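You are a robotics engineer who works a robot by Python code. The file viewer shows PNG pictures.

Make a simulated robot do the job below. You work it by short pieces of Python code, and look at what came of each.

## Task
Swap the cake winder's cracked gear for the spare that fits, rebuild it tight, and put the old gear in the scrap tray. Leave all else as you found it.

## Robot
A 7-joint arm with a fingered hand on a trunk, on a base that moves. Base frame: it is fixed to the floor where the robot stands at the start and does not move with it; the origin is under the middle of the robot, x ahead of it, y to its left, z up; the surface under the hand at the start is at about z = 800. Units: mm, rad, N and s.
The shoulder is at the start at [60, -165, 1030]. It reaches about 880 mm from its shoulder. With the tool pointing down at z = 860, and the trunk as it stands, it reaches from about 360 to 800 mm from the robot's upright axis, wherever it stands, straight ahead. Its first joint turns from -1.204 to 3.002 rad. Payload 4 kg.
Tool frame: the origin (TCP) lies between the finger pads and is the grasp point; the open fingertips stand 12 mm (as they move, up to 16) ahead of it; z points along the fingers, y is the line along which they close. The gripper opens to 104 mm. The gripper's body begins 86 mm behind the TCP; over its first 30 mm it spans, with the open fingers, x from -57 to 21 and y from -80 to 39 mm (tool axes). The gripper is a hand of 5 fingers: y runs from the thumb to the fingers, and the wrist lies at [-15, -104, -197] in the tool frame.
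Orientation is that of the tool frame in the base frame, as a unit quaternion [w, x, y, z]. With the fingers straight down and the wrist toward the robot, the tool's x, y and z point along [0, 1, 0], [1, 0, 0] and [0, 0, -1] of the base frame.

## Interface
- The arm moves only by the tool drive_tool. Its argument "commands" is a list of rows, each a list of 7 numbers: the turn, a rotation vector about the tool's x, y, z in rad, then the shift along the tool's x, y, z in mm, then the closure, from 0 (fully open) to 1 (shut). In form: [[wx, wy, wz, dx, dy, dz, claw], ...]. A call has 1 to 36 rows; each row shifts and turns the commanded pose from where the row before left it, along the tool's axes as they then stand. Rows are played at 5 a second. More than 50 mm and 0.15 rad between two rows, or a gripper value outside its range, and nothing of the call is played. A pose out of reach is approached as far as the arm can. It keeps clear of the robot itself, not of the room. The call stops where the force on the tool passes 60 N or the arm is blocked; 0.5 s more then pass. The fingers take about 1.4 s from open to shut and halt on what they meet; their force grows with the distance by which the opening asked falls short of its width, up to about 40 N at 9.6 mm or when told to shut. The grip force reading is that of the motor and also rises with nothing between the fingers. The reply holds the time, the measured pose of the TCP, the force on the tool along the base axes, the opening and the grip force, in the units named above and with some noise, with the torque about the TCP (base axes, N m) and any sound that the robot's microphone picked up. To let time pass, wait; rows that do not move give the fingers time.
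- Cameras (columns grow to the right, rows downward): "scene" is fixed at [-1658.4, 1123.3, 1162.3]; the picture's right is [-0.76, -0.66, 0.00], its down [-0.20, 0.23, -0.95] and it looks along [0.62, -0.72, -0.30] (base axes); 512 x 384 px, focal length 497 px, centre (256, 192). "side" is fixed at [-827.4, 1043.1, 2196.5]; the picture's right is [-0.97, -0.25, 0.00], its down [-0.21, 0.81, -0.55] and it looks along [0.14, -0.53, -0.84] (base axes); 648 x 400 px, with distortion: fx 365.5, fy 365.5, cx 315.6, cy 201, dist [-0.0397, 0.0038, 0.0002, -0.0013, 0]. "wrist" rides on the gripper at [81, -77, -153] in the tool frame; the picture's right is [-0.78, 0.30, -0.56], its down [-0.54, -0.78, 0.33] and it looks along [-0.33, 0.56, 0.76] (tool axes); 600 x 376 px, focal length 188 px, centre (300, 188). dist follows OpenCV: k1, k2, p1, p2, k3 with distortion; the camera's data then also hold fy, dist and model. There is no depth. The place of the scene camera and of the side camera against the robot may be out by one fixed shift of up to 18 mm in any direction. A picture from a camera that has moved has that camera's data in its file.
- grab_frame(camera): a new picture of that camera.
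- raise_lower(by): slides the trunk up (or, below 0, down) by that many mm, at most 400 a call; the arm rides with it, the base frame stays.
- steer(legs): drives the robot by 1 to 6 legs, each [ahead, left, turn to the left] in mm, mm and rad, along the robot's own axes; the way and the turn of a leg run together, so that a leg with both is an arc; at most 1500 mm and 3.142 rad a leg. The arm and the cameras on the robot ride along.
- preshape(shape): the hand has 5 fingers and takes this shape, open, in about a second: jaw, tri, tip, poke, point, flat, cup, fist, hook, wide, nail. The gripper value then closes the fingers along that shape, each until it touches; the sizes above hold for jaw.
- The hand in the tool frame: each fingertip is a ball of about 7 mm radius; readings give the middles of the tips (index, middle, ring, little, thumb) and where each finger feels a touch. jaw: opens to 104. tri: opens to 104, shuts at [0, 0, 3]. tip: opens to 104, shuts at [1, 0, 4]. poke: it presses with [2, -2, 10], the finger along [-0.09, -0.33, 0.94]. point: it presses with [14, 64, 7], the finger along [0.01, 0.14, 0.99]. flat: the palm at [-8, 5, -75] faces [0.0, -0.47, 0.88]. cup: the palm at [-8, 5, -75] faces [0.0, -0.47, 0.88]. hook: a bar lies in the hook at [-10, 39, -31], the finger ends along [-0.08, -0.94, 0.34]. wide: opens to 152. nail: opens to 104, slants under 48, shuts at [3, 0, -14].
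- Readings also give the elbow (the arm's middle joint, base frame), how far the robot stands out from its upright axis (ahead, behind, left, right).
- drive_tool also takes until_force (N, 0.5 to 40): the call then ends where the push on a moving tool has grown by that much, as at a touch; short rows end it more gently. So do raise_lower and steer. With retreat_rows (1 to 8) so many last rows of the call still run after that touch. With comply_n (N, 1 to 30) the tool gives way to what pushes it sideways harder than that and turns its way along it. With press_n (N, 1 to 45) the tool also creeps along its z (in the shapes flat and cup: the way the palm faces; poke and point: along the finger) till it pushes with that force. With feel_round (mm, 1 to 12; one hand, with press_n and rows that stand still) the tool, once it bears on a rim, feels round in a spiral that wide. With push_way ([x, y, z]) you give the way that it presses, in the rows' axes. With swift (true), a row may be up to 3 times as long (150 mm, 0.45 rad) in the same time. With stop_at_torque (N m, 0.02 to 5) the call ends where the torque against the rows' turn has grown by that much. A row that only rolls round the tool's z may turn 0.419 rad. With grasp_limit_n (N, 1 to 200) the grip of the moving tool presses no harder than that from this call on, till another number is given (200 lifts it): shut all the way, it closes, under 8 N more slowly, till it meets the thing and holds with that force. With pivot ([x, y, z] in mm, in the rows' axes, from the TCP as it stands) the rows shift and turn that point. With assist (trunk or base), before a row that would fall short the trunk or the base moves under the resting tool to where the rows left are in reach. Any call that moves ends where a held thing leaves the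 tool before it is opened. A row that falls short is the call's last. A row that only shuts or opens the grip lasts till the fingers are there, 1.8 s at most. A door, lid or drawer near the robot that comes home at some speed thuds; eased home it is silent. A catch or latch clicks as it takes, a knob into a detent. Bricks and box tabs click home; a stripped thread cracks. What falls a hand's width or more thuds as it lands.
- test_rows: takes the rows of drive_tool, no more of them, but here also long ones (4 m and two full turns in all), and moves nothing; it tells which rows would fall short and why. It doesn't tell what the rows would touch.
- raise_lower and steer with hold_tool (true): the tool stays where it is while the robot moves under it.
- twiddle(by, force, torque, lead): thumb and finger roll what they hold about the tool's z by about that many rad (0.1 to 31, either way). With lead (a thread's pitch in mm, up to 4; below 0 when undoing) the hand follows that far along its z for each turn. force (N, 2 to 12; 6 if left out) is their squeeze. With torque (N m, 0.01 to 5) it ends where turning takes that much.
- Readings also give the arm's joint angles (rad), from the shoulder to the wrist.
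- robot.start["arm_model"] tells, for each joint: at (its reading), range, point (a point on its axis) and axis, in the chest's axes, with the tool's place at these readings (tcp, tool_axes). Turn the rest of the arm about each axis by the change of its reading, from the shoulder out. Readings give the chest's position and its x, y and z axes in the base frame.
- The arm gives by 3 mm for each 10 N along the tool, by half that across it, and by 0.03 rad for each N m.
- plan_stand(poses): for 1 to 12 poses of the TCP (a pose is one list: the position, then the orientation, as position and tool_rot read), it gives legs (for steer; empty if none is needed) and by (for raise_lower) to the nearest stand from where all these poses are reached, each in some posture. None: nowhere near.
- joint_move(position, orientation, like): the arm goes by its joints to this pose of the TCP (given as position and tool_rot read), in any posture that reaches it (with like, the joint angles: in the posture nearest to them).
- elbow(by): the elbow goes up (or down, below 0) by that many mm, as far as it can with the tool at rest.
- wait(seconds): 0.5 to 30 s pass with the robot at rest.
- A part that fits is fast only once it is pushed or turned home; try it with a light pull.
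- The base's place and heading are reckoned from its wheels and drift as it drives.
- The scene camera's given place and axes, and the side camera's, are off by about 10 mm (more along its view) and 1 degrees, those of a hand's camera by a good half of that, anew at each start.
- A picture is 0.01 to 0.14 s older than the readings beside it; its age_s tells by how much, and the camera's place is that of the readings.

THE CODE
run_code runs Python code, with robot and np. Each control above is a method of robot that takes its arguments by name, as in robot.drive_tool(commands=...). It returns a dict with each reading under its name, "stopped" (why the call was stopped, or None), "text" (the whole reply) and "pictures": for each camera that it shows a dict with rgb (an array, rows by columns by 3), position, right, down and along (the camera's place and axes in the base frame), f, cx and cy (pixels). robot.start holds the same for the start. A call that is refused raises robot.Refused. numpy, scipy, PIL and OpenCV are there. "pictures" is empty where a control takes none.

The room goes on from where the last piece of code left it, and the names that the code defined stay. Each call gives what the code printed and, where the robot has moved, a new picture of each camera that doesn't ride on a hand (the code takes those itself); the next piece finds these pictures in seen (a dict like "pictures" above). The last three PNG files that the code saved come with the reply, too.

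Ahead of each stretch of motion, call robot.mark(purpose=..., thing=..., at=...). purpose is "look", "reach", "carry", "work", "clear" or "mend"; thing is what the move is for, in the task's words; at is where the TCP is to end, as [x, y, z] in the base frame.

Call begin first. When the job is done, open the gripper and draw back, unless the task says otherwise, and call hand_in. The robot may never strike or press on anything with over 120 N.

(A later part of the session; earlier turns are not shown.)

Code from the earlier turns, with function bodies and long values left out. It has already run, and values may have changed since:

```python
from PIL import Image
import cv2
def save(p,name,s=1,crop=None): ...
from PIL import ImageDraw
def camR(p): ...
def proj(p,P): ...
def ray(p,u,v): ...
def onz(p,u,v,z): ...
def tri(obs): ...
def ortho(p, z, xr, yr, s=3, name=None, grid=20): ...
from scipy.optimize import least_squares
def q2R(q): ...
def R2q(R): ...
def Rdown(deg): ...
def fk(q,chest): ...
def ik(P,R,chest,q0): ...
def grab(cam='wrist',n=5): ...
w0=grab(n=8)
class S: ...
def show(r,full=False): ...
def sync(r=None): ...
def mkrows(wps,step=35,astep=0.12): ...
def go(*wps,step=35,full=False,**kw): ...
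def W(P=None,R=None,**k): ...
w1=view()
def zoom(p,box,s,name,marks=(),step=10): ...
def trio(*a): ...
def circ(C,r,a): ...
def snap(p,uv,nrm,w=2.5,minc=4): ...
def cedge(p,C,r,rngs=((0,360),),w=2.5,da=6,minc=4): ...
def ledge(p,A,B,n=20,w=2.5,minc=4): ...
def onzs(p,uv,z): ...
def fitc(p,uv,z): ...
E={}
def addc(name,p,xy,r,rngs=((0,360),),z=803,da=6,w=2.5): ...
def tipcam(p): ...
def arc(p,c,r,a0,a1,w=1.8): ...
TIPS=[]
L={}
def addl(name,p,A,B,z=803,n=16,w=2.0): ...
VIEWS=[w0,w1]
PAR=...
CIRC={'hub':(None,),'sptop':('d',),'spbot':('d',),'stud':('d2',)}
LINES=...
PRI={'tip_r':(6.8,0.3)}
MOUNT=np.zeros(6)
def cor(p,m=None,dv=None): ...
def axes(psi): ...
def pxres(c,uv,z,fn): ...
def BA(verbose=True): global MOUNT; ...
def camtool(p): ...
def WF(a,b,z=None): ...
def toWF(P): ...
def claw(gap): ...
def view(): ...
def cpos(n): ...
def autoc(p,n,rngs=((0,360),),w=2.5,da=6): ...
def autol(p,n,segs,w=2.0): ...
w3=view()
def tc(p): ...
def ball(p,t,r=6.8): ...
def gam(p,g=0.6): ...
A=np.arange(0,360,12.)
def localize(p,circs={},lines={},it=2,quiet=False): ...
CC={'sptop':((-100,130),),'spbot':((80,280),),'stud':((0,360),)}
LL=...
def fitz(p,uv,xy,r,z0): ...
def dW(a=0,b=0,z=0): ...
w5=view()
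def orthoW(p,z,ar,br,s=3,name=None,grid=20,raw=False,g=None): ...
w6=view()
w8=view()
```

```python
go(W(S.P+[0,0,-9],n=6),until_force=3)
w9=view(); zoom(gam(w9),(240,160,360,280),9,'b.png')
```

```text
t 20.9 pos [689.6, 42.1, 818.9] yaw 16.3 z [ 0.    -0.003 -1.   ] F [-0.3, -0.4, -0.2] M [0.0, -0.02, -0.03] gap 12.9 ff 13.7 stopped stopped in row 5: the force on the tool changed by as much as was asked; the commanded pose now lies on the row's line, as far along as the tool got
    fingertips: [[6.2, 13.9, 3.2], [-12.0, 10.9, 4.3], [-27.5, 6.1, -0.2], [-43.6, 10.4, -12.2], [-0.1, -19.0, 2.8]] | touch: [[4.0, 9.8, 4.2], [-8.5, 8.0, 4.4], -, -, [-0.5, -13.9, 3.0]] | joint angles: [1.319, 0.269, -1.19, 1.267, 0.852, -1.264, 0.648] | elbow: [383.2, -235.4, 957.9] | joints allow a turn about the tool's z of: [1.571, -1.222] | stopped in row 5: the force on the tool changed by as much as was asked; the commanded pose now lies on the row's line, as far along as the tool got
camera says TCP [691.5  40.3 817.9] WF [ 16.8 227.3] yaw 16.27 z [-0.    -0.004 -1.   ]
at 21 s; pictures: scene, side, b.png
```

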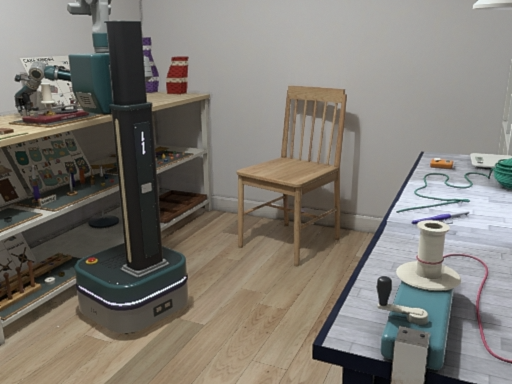

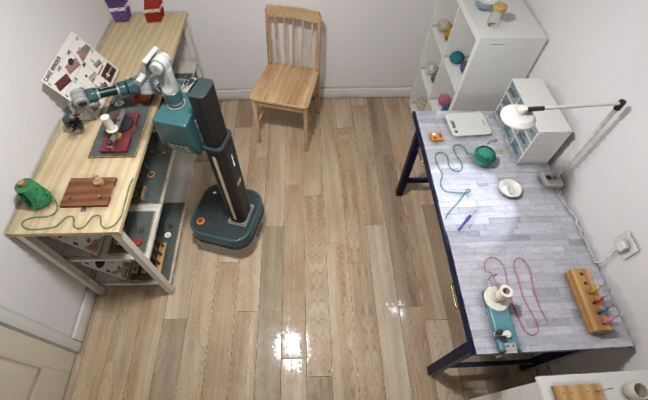

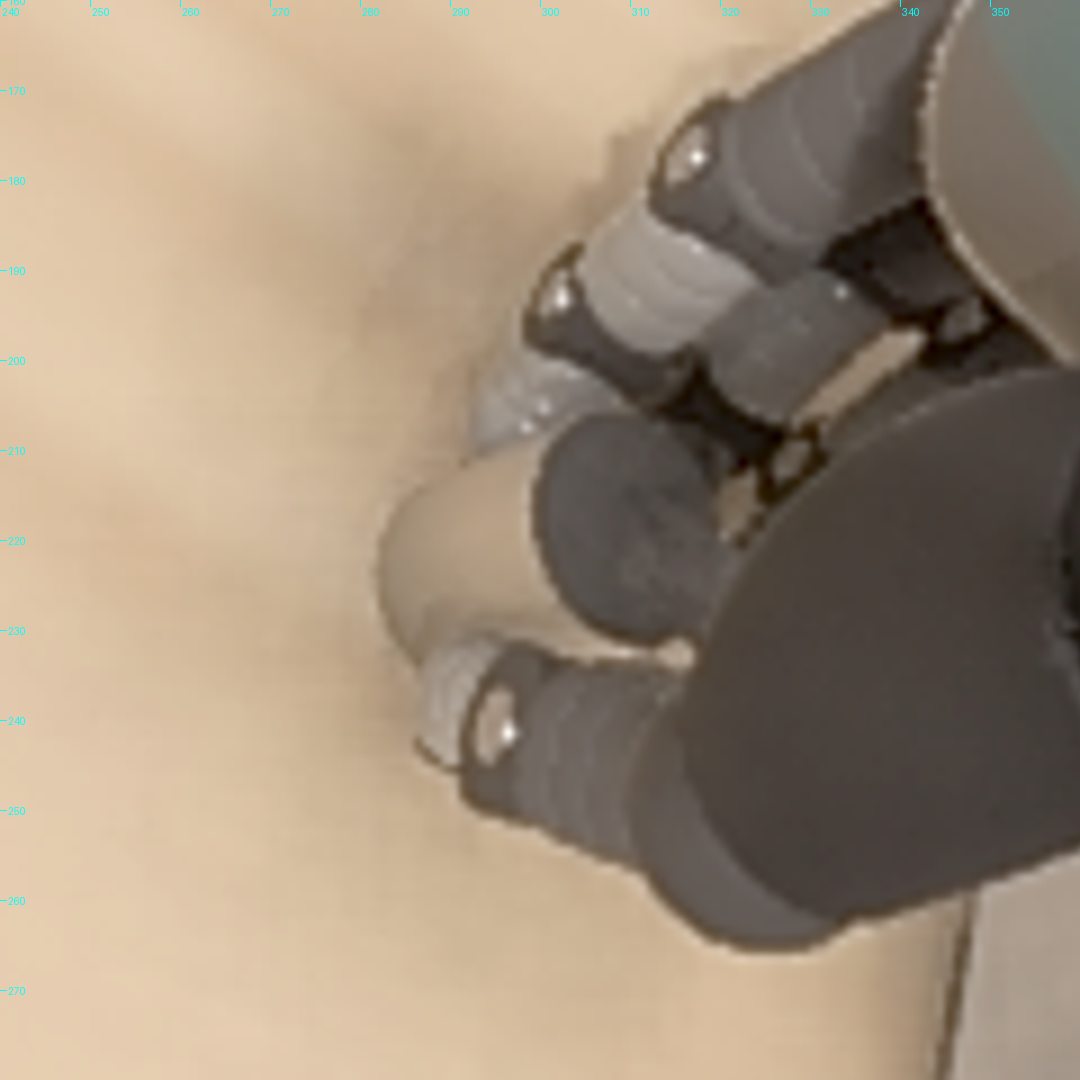

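```python
PK_crank=dict(P=S.P.copy(),R=S.R.copy(),view=w9,read=S.last)
robot.mark(purpose='clear',thing='let go of the crank',at=list(S.P+[0,0,90]))
go(W(c=0.78,n=1),W(c=0.6,n=3))
w10=view(); zoom(gam(w10),(240,160,360,280),9,'b.png')
```

```text
t 23.6 pos [689.6, 42.1, 819.2] yaw 16.3 z [ 0.    -0.003 -1.   ] F [0.0, -0.6, 1.3] M [-0.03, -0.01, 0.0] gap 40.6 ff 0.1 stopped None
    mean force: [0.09, -0.03, 0.04] | fingertips: [[7.3, 28.3, 3.6], [-10.7, 27.7, 4.4], [-27.0, 29.6, -0.4], [-43.5, 30.8, -11.5], [0.9, -28.4, 2.7]] | joint angles: [1.319, 0.269, -1.19, 1.267, 0.852, -1.264, 0.648] | elbow: [383.2, -235.4, 957.9] | joints allow a turn about the tool's z of: [1.571, -1.222]
camera says TCP [691.5  40.3 818.2] WF [ 16.8 227.4] yaw 16.26 z [ 0.    -0.004 -1.   ]
at 24 s; pictures: scene, side, b.png
```

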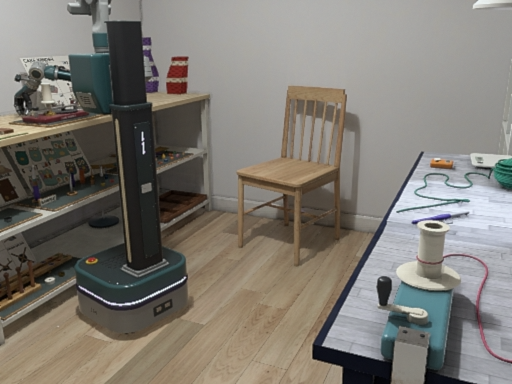

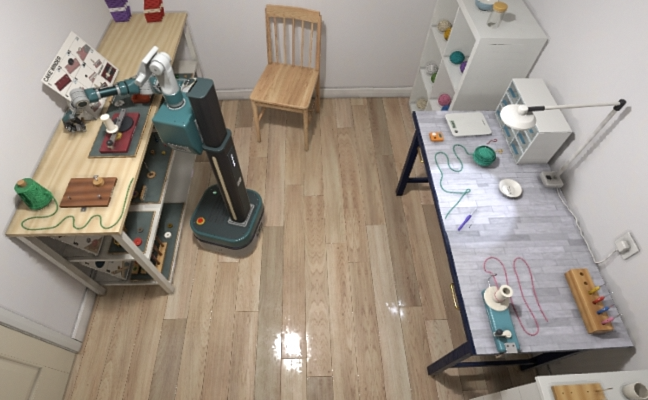

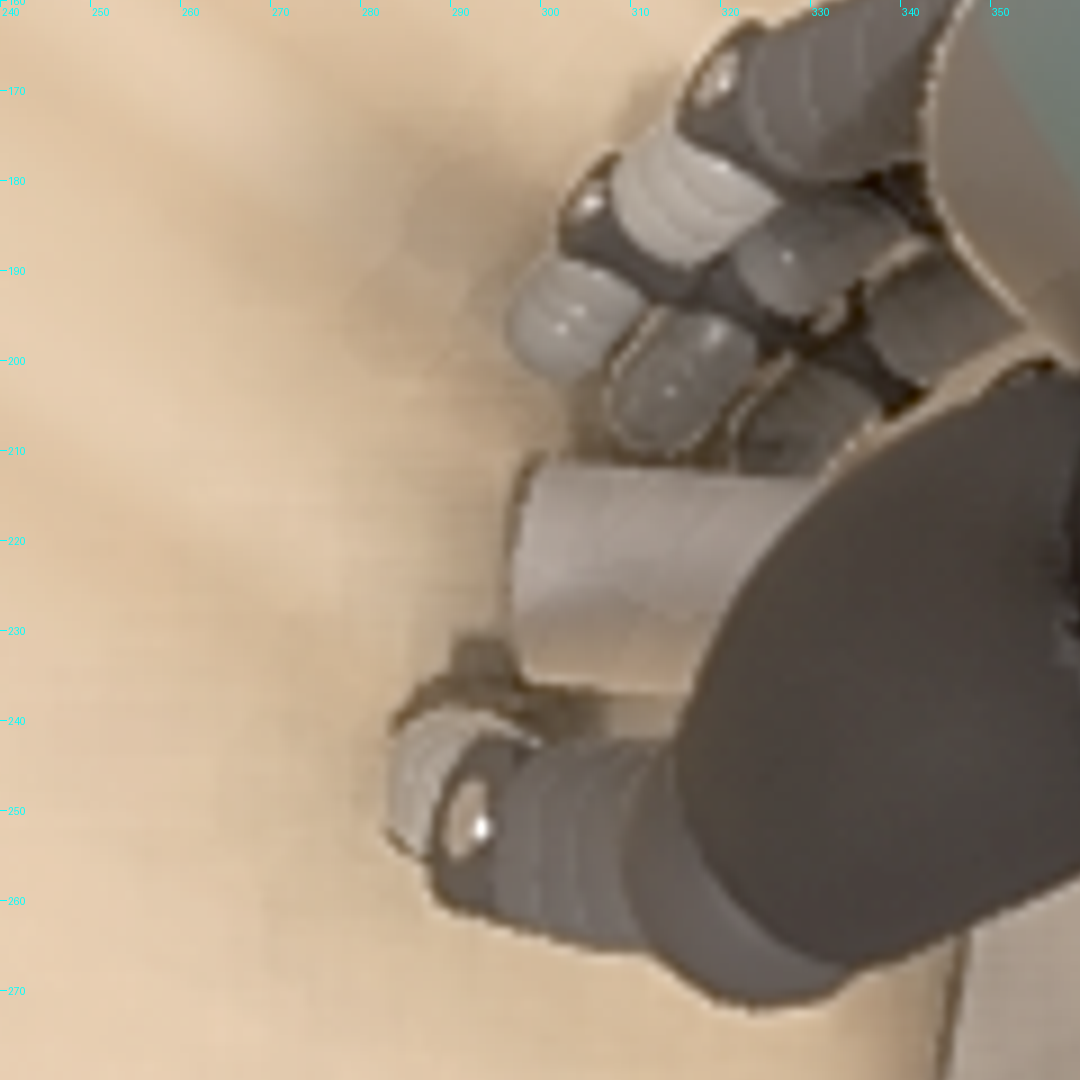

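```python
import inspect
TOUCH=[('hub',w3,(2.0,1.1),1.0),('hub',w5,(1.1,-1.2),1.0)]
def BA(verbose=False):
    global MOUNT
    keys=list(PAR); nv=len(VIEWS); sc6=np.array([.001,.001,.001,1,1,1])
    def f(x,rep=False):
        m=x[:6]*sc6; dvs=x[6:6+6*nv].reshape(nv,6)*sc6; v=dict(zip(keys,x[6+6*nv:]))
        C={id(p):cor(p,m,dvs[i]) for i,p in enumerate(VIEWS)}; D={id(p):dvs[i] for i,p in enumerate(VIEWS)}
        A=np.array([v['Ax'],v['Ay']]); ea,eb=axes(v['psi']); out=[]
        def add(n,r,s):
            if rep: print(n,len(r),np.round(np.median(np.abs(r)),2),end='; ')
            r=r/s; out.append(np.sign(r)*np.sqrt(np.log1p(r*r))*min(1,np.sqrt(12/len(r))))
        cen={n:(np.array([v[n+'_x'],v[n+'_y']]) if dk=='free' else A+ea*(v[dk] if dk else 0)) for n,(dk,) in CIRC.items()}
        for n,c0 in cen.items():
            for k,(p,uv) in E.get(n,{}).items():
                if k in C: add(n,pxres(C[k],uv,v[n+'_z'],lambda X:np.linalg.norm(X-c0,axis=1)-v[n+'_r']),0.3)
        for n,(zk,pk,ax) in LINES.items():
            e=axes(v[pk])[ax]
            for k,(p,uv) in L.get(n,{}).items():
                if k in C: add(n,pxres(C[k],uv,v[zk],lambda X:(X-A)@e-v[n]),0.4)
        t_=cor(tipcam(w0),m,np.zeros(6))
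        for t,uv in TIPS:
            d=np.c_[(uv[:,0]-300)/188.4,(uv[:,1]-188)/188.4,np.ones(len(uv))]@camR(t_); d/=np.linalg.norm(d,axis=1)[:,None]
            add('tip',np.linalg.norm(np.cross(d,t-t_['position']),axis=1)-v['tip_r'],1.2 if t[1]>0 else 4.)
        for n,p,xy,s in TOUCH:
            d=cen[n]-(p['tP']+D[id(p)][3:])[:2]; r=p['tR'][:2,:2].T@d-xy; out.append(r/s)
            if rep: print('touch',n,r.round(1),end='; ')
        out+= [m[:3]/0.009,m[3:]/[4,4,7],(dvs[:,:3]/0.002).ravel(),(dvs[:,3:]/0.8).ravel(),[(v[k]-a)/s for k,(a,s) in PRI.items()]]
        return np.concatenate(out)
    x0=np.r_[MOUNT/sc6,np.concatenate([p.get('dv',np.zeros(6))/sc6 for p in VIEWS]),[PAR[k] for k in keys]]
    s=least_squares(f,x0,max_nfev=25); x=s.x; sdv=np.sqrt(np.diag(np.linalg.pinv(s.jac.T@s.jac)))
    MOUNT=x[:6]*sc6
    for i,p in enumerate(VIEWS): p['dv']=x[6+6*i:12+6*i]*sc6
    PAR.update(zip(keys,x[6+6*nv:]))
    if verbose: f(x,True)
    print('\nmount',x[:6].round(1),sdv[:6].round(1)); print('views',x[6:6+6*nv].reshape(nv,6)[:,3:].round(1).tolist())
    print(', '.join(f'{k}={PAR[k]:.1f}({e:.1f})' for k,e in zip(keys,sdv[6+6*nv:])))
PRI['hub_z']=(892.5,2.5)
BA(True)
def cyl(C,ax,r,h,n=24):
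    ax=ax/np.linalg.norm(ax); e1=np.cross(ax,[0.3,1,0.1]); e1/=np.linalg.norm(e1); e2=np.cross(ax,e1); a=np.linspace(0,2*np.pi,n,endpoint=False)
    ring=r*(np.outer(np.cos(a),e1)+np.outer(np.sin(a),e2)); return np.vstack([C+ring,C+ax*h+ring])
c=tc(w9); uv=cedge(c,np.array([0,0,-14.]),13.2,((0,360),),w=3); print(fitc(c,uv,-14.),fitc(c,uv,-10.))
ms=[]
for th in (37,):
    t=np.radians(th); ax=np.array([-np.sin(t),0,-np.cos(t)]); C=np.array([-0.5-13.2,-1.5,18.5])+13.2*np.array([np.cos(t),0,-np.sin(t)])
    ms.append(proj(c,cyl(C,ax,13.2,33.7)))
zoom(gam(w10),(260,180,360,270),10,'a.png',ms); zoom(gam(w9),(260,180,360,270),10,'b.png',[uv,proj(c,cyl(np.array([-0.5,-1.5,18.5]),np.array([0,0,-1.]),13.2,33.7))])
```

```text
hub 45 0.11; hub 49 0.05; hub 41 0.17; sptop 40 0.09; sptop 60 0.08; sptop 39 0.1; sptop 39 0.09; sptop 39 0.09; sptop 39 0.09; sptop 39 0.09; spbot 31 0.14; spbot 37 0.12; spbot 34 0.19; spbot 34 0.18; spbot 34 0.1; spbot 34 0.15; spbot 34 0.12; stud 18 0.07; stud 18 0.08; stud 18 0.1; stud 18 0.08; stud 18 0.08; stud 18 0.05; bleft 18 0.09; bleft 8 0.06; bleft 8 0.12; bleft 8 0.07; bleft 8 0.5; bleft 8 0.11; bright 16 0.31; bright 6 0.11; bright 4 0.17; bright 4 0.2; bright 4 0.09; bright 4 0.19; bright 4 0.09; mfar 16 0.14; mfar 15 0.08; mfar 8 0.02; mfar 8 0.02; mfar 7 0.1; mfar 8 0.1; mfar 7 0.05; mnear 16 0.15; mnear 16 0.1; mnear 23 0.07; mnear 23 0.08; mnear 23 0.08; mnear 23 0.08; mnear 23 0.06; mleft 15 0.09; mleft 9 0.05; mleft 9 0.06; mleft 9 0.03; mleft 9 0.04; mleft 9 0.04; tip 14 0.53; tip 15 0.53; tip 9 1.04; tip 14 0.18; tip 15 0.24; tip 15 0.77; touch hub [-0.7 -0.5]; touch hub [-0.8 -0.1]; 
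mount [11.  -7.  -3.  -2.5  0.3 -6.1] [3.4 2.1 4.4 0.5 0.8 1.4]
views [[0.6, 0.2, -0.4], [0.2, 0.1, -0.1], [0.6, -0.6, 0.2], [-0.5, -0.0, 0.8], [-0.9, -0.7, -0.3], [0.3, 0.5, 0.8], [-0.4, 0.6, -0.8]]
Ax=475.7(0.7), Ay=-37.7(0.5), psi=16.1(0.3), d=84.6(0.5), d2=160.8(1.0), hub_z=891.0(1.0), hub_r=13.1(0.1), sptop_z=966.1(0.9), sptop_r=20.1(0.1), spbot_z=886.9(1.0), spbot_r=28.3(0.2), stud_z=873.6(1.1), stud_r=3.1(0.0), bz=828.1(1.3), bleft=176.0(1.1), bright=-91.2(0.7), mz=807.7(1.6), mfar=125.9(1.0), mnear=-106.3(0.7), mleft=193.1(1.2), mpsi=16.1(0.3), tip_r=6.7(0.2)
(array([-1.44829839, -1.29898398, 13.34609082]), np.float64(1.1464108567121096)) (array([-3.8700666 ,  0.94560708, 13.71927179]), np.float64(1.1787497223729497))
at 24 s; pictures: a.png, b.png
```

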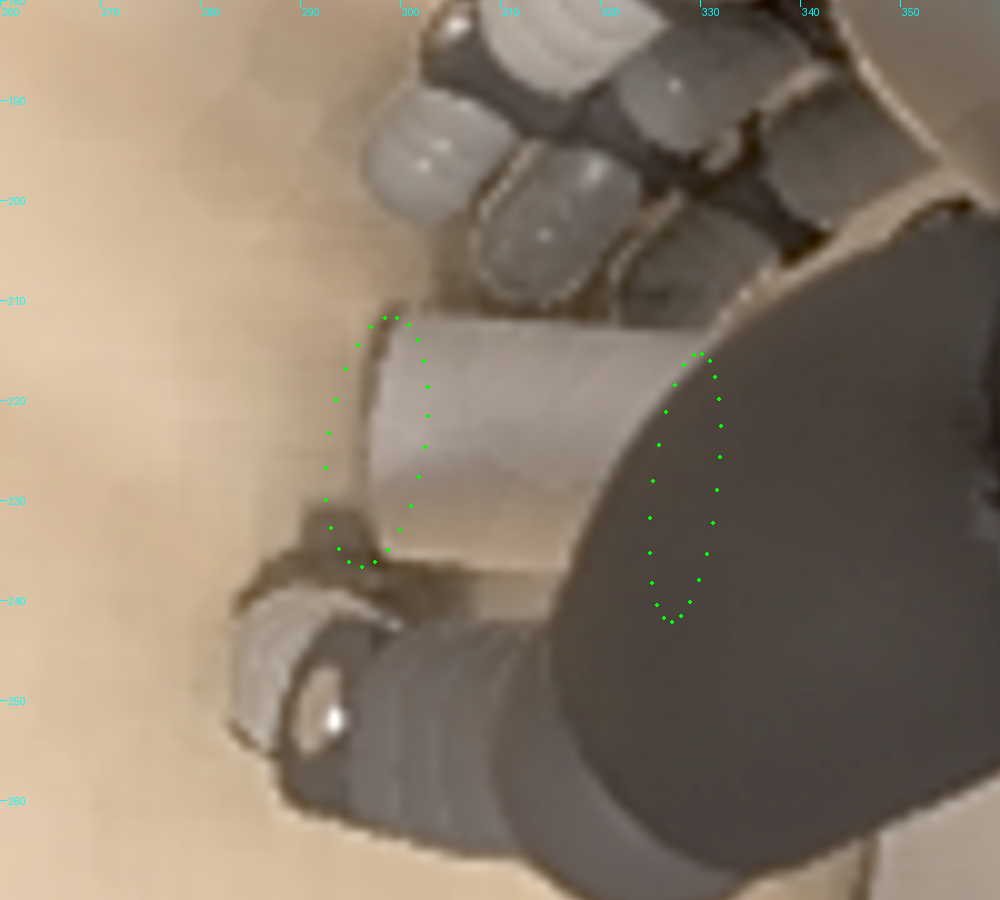

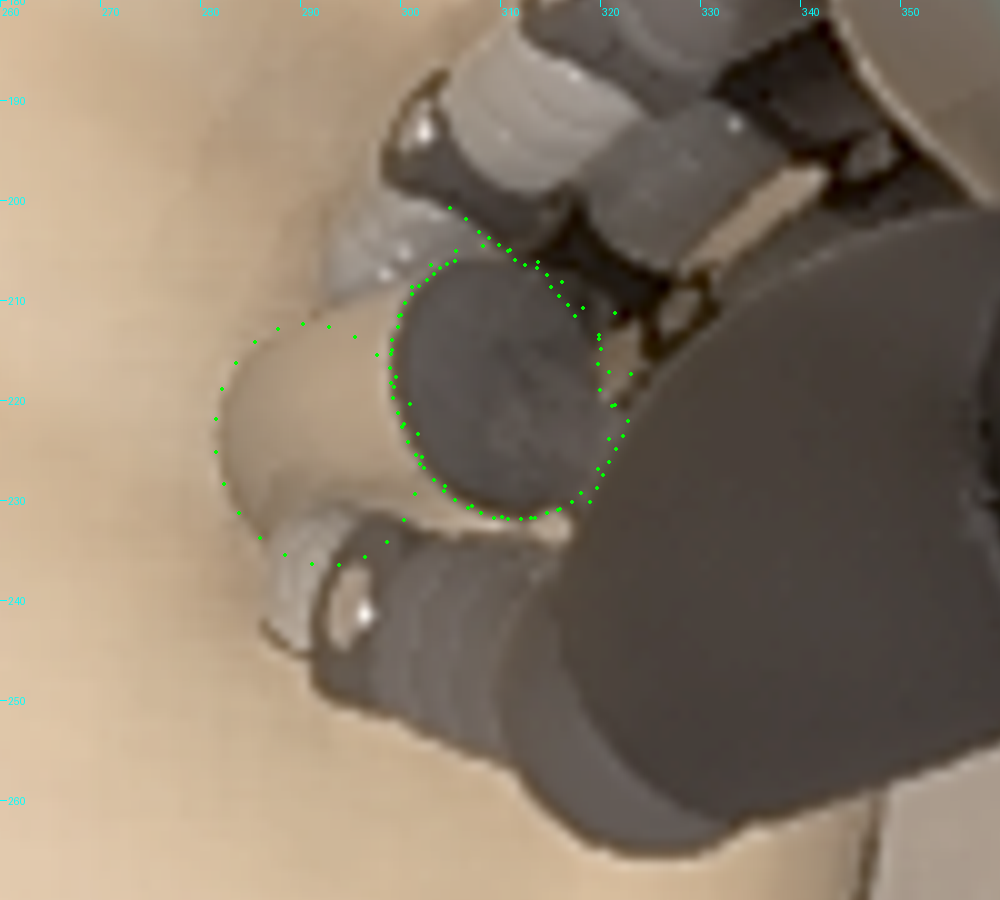

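```python
w10b=view()
def rays(c,uv):
    d=np.c_[(uv[:,0]-c['cx'])/c['f'],(uv[:,1]-c['cy'])/c['f'],np.ones(len(uv))]@camR(c); return d/np.linalg.norm(d,axis=1)[:,None]
def sil_res(c,uv,C,ax,r):
    d=rays(c,uv); n=np.cross(d,ax); n/=np.linalg.norm(n,axis=1)[:,None]; return np.abs(n@(C-c['position']))-r
def rim_res(c,uv,C,ax,r):
    pts=cyl(C,ax,r,0,360)[:360]; q=proj(c,pts); return np.min(np.linalg.norm(uv[:,None]-q[None],axis=2),axis=1)
def seg(p,a,b,n=12,w=1.5):
    a=np.array(a,float);b=np.array(b,float); t=(b-a)/np.linalg.norm(b-a); return snap(p,a+np.linspace(0,1,n)[:,None]*(b-a),np.tile([t[1],-t[0]],(n,1)),w)
s1=seg(w10b,(301,211.3),(329,212.8)); s2=seg(w10b,(299,235.7),(314,237)); s3=np.vstack([seg(w10b,(299,212.5),(297,221),5),seg(w10b,(297,222),(297.5,233),6)])
c=tc(w10b)
def pose(v):
    th,ph=np.radians(v[:2]); h=np.array([-np.cos(ph),np.sin(ph),0]); ax=h*np.sin(th)+np.array([0,0,-np.cos(th)])
    C=np.array([v[2],v[3],18.5])+13.1*(-h*np.cos(th)+np.array([0,0,-np.sin(th)])); return C,ax
def f(v):
    C,ax=pose(v); return np.r_[sil_res(c,np.vstack([s1,s2]),C,ax,12.8),rim_res(c,s3,C,ax,12.8)]
for t0 in (45,70):
    s=least_squares(f,[t0,0,-13,-1],loss='soft_l1',f_scale=.3); print(s.x.round(1),np.std(s.fun).round(2)); 
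    if t0==45: C,ax=pose(s.x)
zoom(gam(w10b),(260,180,360,270),10,'a.png',[s1,s2,s3,proj(c,cyl(C,ax,13.1,33.7))])
save(grab('side',6),'b.png',14,(50,95,110,150)); save(grab('scene',6),'c.png',14,(0,70,70,130))
```

```text
camera says TCP [691.5  40.3 818.2] WF [ 15.2 229. ] yaw 16.26 z [ 0.    -0.004 -1.   ]
[ 46.2  11.5 -13.    1.1] 0.33
[60.3 17.  -7.2 -0.7] 0.24
at 24 s; pictures: a.png, b.png, c.png
```

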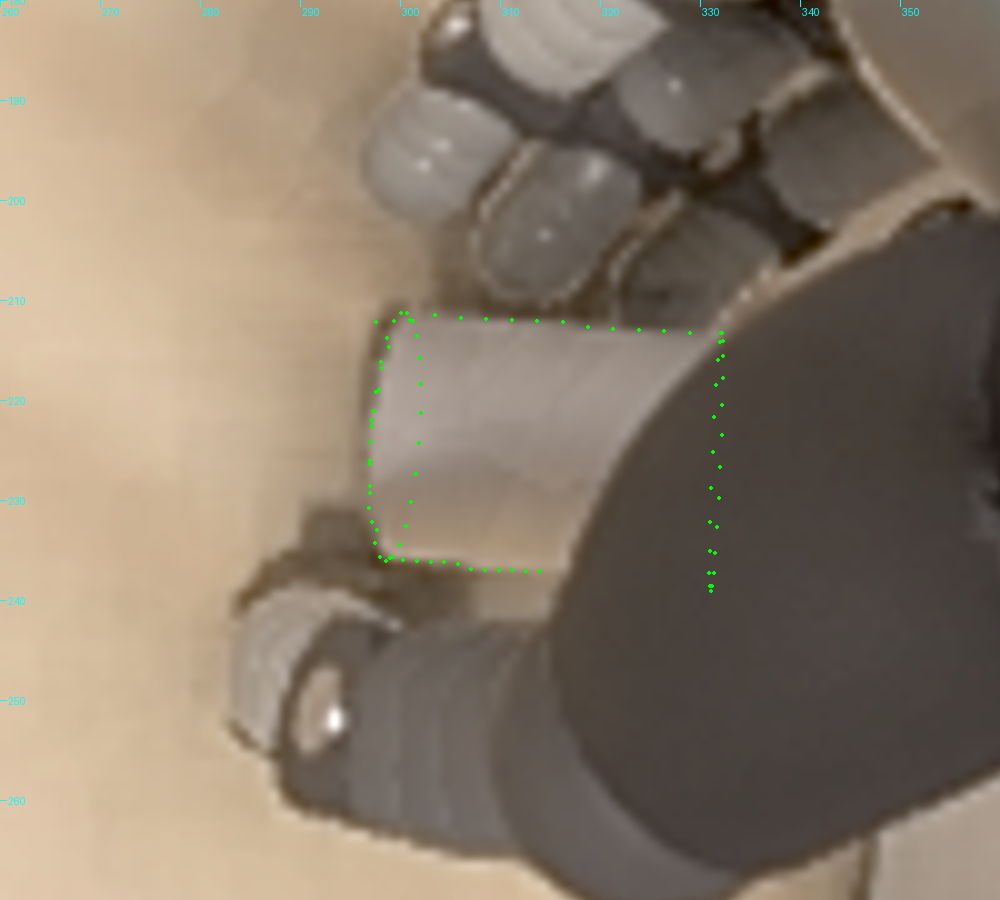

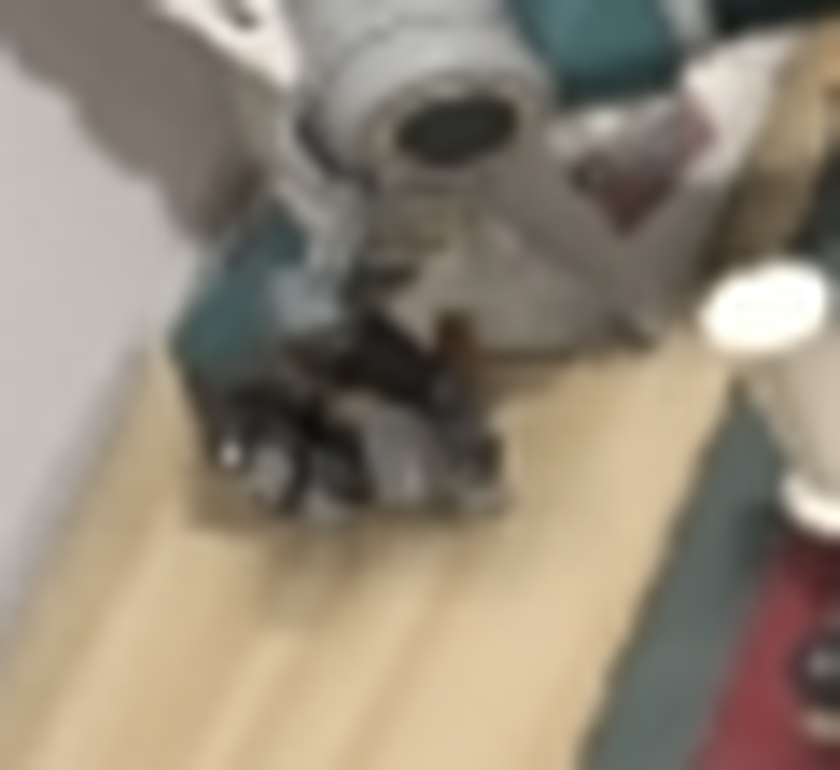

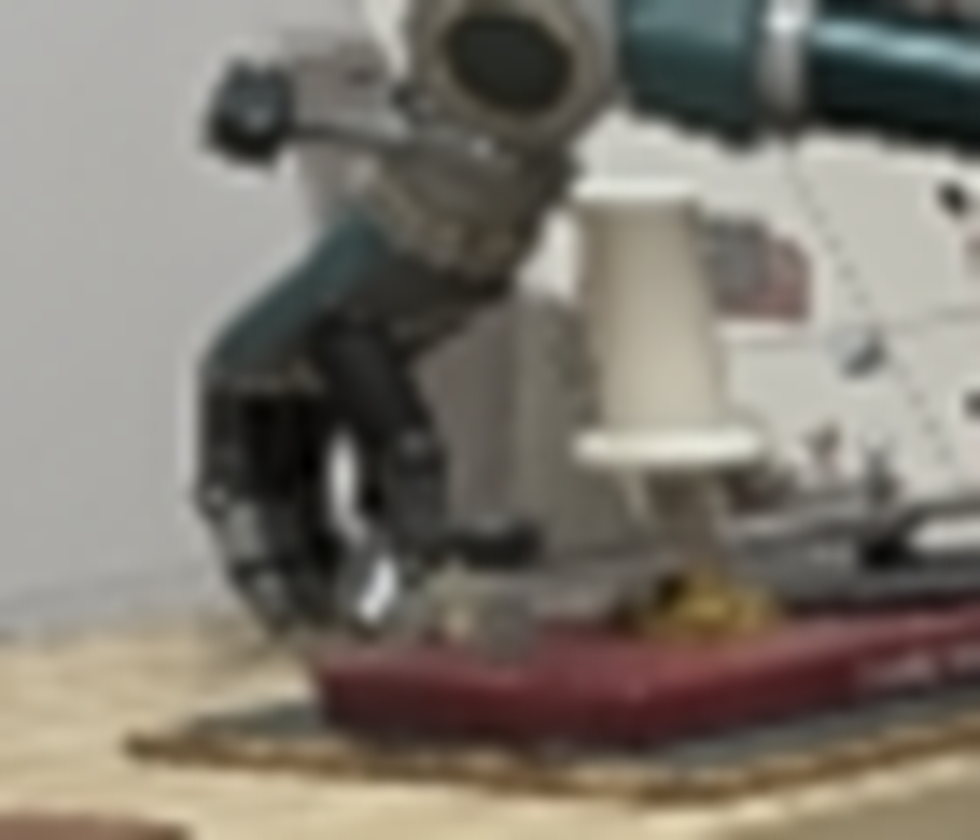

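```python
sd1=grab('side',8); sc1=grab('scene',8)
T=lambda X,p=w10b: p['tP']+np.asarray(X)@p['tR'].T
C,ax=pose([46.2,11.5,-13,1.1]); ph=np.radians(11.5); h=np.array([-np.cos(ph),np.sin(ph),0]); arm=h-ax*(h@ax); arm/=np.linalg.norm(arm)
pts=np.array([C,C+33*ax,C+33*ax+42*arm,C+62*ax+42*arm,C+72*ax+42*arm])
ref=np.array([cpos('sptop'),WF(-73,165,800),cpos('stud')])
print(proj(sd1,ref),proj(sd1,T(pts)),proj(sd1,T(w10b['tips'])))
off=np.array([104.9,117.0])-proj(sd1,ref[0]); print(off)
zoom(gam(sd1,.7),(55,100,115,150),20,'a.png',[proj(sd1,ref)+off,proj(sd1,T(pts))+off,proj(sd1,T(w10b['tips'][[0,4]]))+off])
zoom(gam(w10b,.6),(250,150,420,330),7,'b.png',[proj(c,pts)])
```

```text
[[110.28414866 117.90606245]
 [102.64842371 120.6847432 ]
 [114.51475883 142.78123084]] [[ 85.33226747 131.07863942]
 [ 83.62128416 124.83193947]
 [ 87.17901883 125.07746631]
 [ 85.7107379  119.67389022]
 [ 85.20361613 117.80468667]] [[ 78.70059177 132.11308589]
 [ 80.00386458 129.72208932]
 [ 80.17492237 126.85547926]
 [ 79.86358973 123.12117221]
 [ 89.57472253 130.76402002]]
[-5.38414866 -0.90606245]
at 24 s; pictures: a.png, b.png
```

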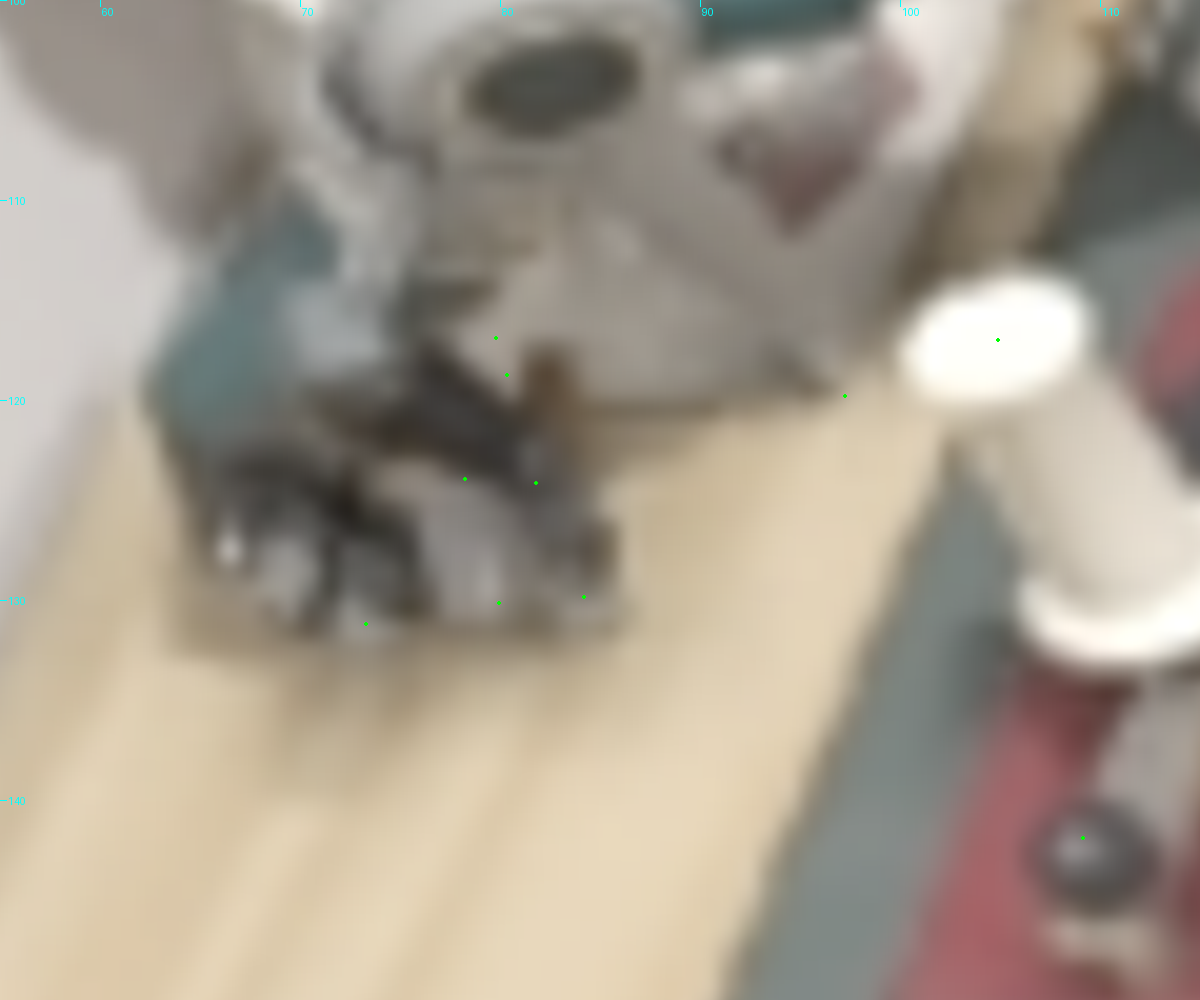

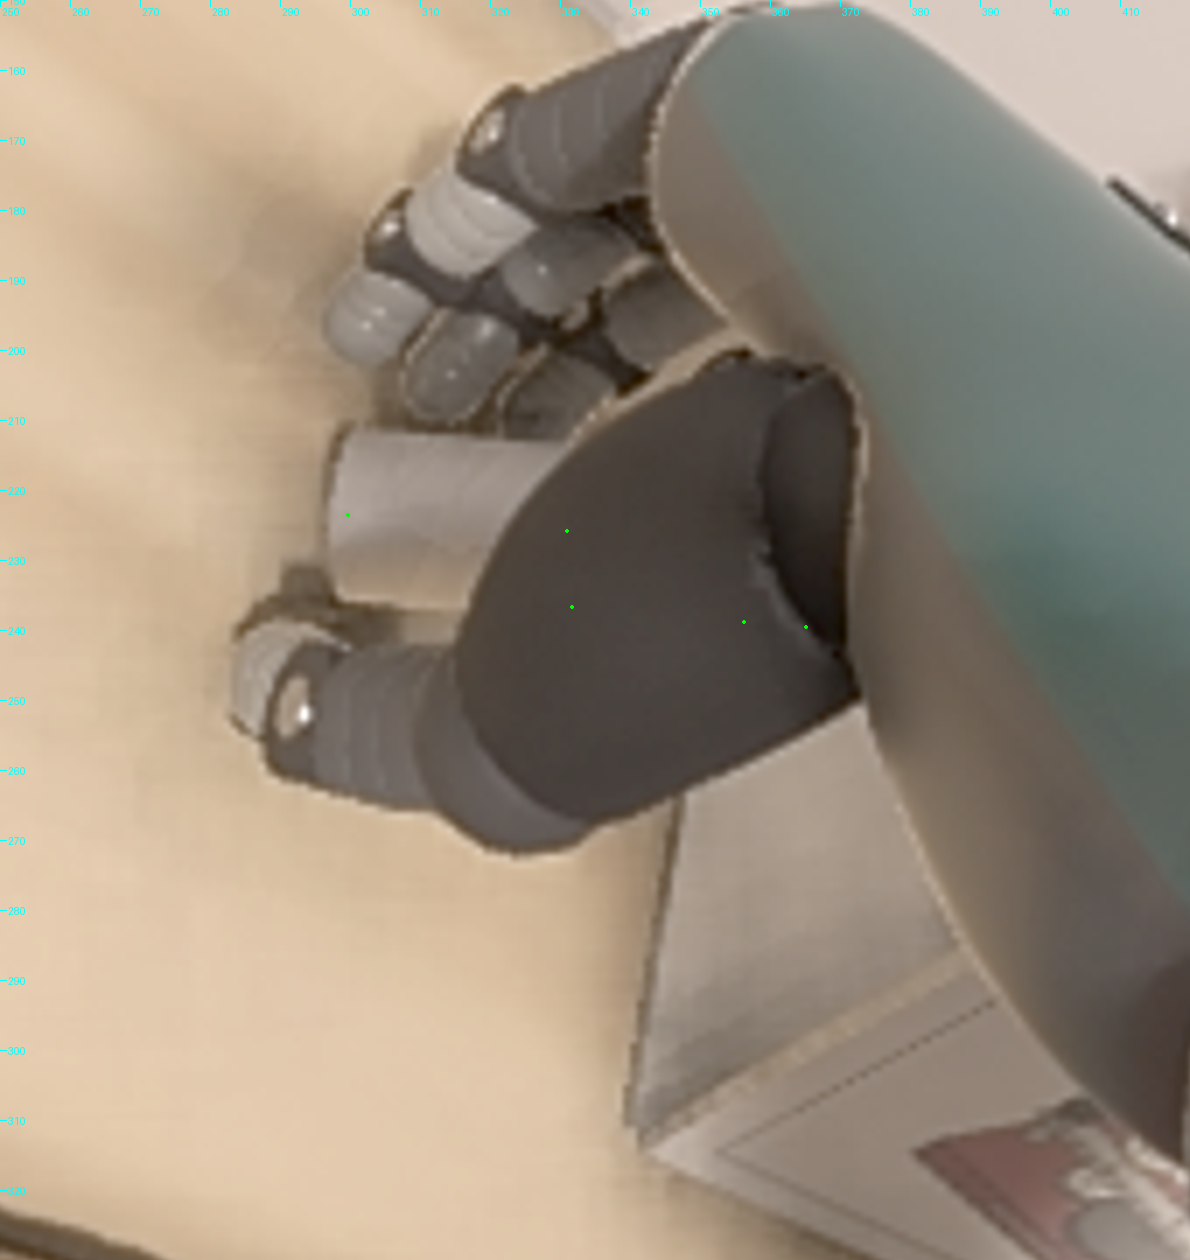

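```python
R0=Rdown(PAR['psi'])
go(W(S.P+[0,0,20],c=0.5,n=2),W(WF(22,220,900),c=0.4))
w11=view(); zoom(gam(w11,.7),(220,150,400,300),8,'a.png')
```

```text
t 24.9 pos [680.4, 42.8, 899.1] yaw 16.3 z [ 0.    -0.003 -1.   ] F [0.8, 0.5, -0.8] M [0.01, -0.01, 0.01] gap 61.6 ff 0.0 stopped None
    fingertips: [[6.0, 38.3, 4.0], [-10.5, 37.8, 4.1], [-28.6, 39.3, 0.0], [-41.8, 41.6, -12.2], [-0.6, -38.1, 3.2]] | joint angles: [1.429, 0.258, -1.122, 1.295, 0.918, -1.407, 0.635] | elbow: [389.3, -237.1, 993.9] | joints allow a turn about the tool's z of: [1.571, -1.396]
camera says TCP [680.7  42.6 898.6] WF [ 20.4 219.2] yaw 16.19 z [-0.001 -0.003 -1.   ]
at 25 s; pictures: scene, side, a.png
```

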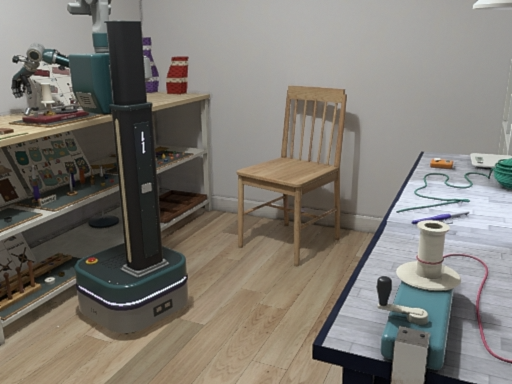

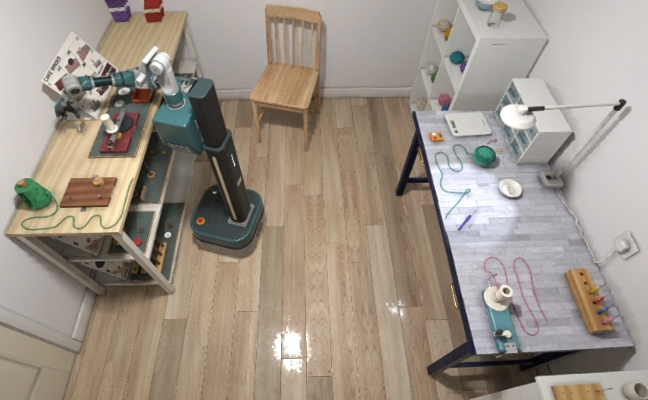

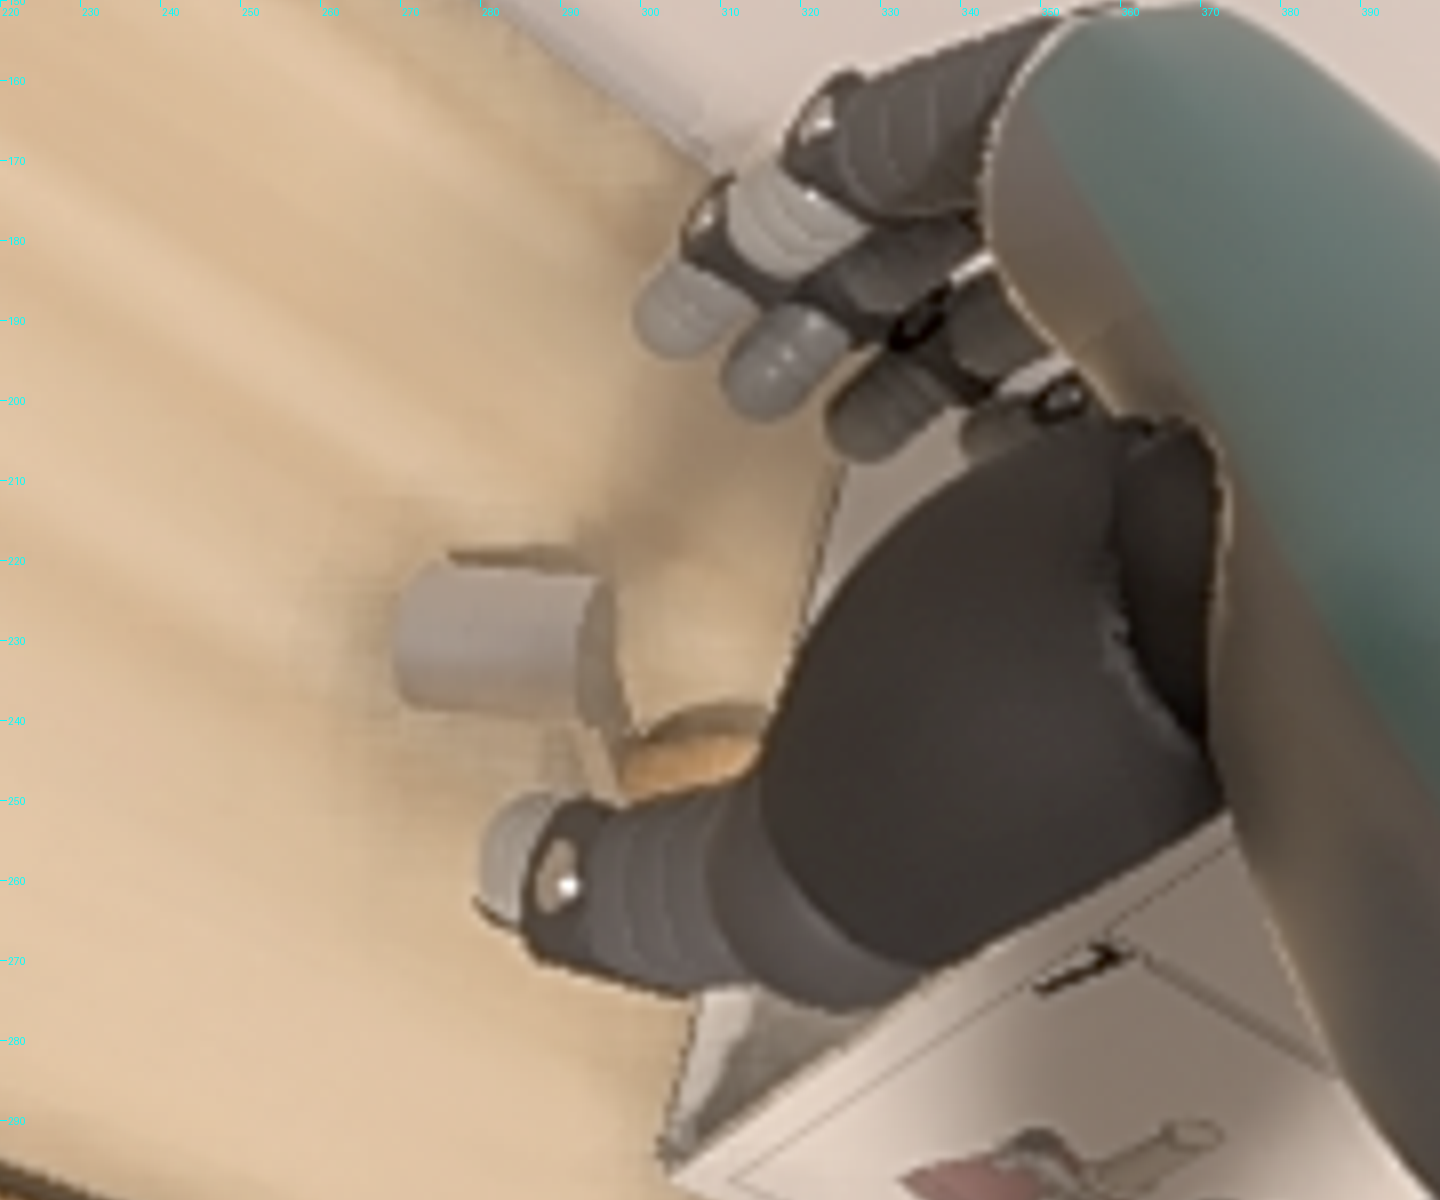

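```python
robot.mark(purpose='reach',thing="the winder's spool",at=list(WF(PAR['d']+1.5,0.5,940)))
S.P=w11['tP'].copy()
go(W(WF(45,170,965),R0,c=0.3),W(WF(75,90,1000),c=0.3),W(WF(PAR['d']+1.5,15,1000)),W(WF(PAR['d']+1.5,0.5,985),n=1),step=38)
w12=view(); save(w12,'a.png',2.6)
```

```text
t 27.2 pos [451.4, 45.0, 983.1] yaw 16.4 z [ 0.007  0.002 -1.   ] F [-0.4, 0.1, -0.1] M [-0.03, 0.0, 0.0] gap 73.8 ff 0.1 stopped None
    fingertips: [[5.8, 42.4, 4.1], [-11.5, 43.2, 4.1], [-27.6, 44.1, -0.2], [-42.2, 41.8, -12.2], [0.2, -43.8, 2.5]] | joint angles: [1.667, 0.449, -1.169, 2.086, 1.22, -1.749, 1.25] | elbow: [372.7, -296.4, 1070.7] | joints allow a turn about the tool's z of: [2.443, -3.665]
camera says TCP [451.7  45.9 982.3] WF [86.9  0.1] yaw 16.37 z [ 0.005  0.002 -1.   ]
at 27 s; pictures: scene, side, a.png
```

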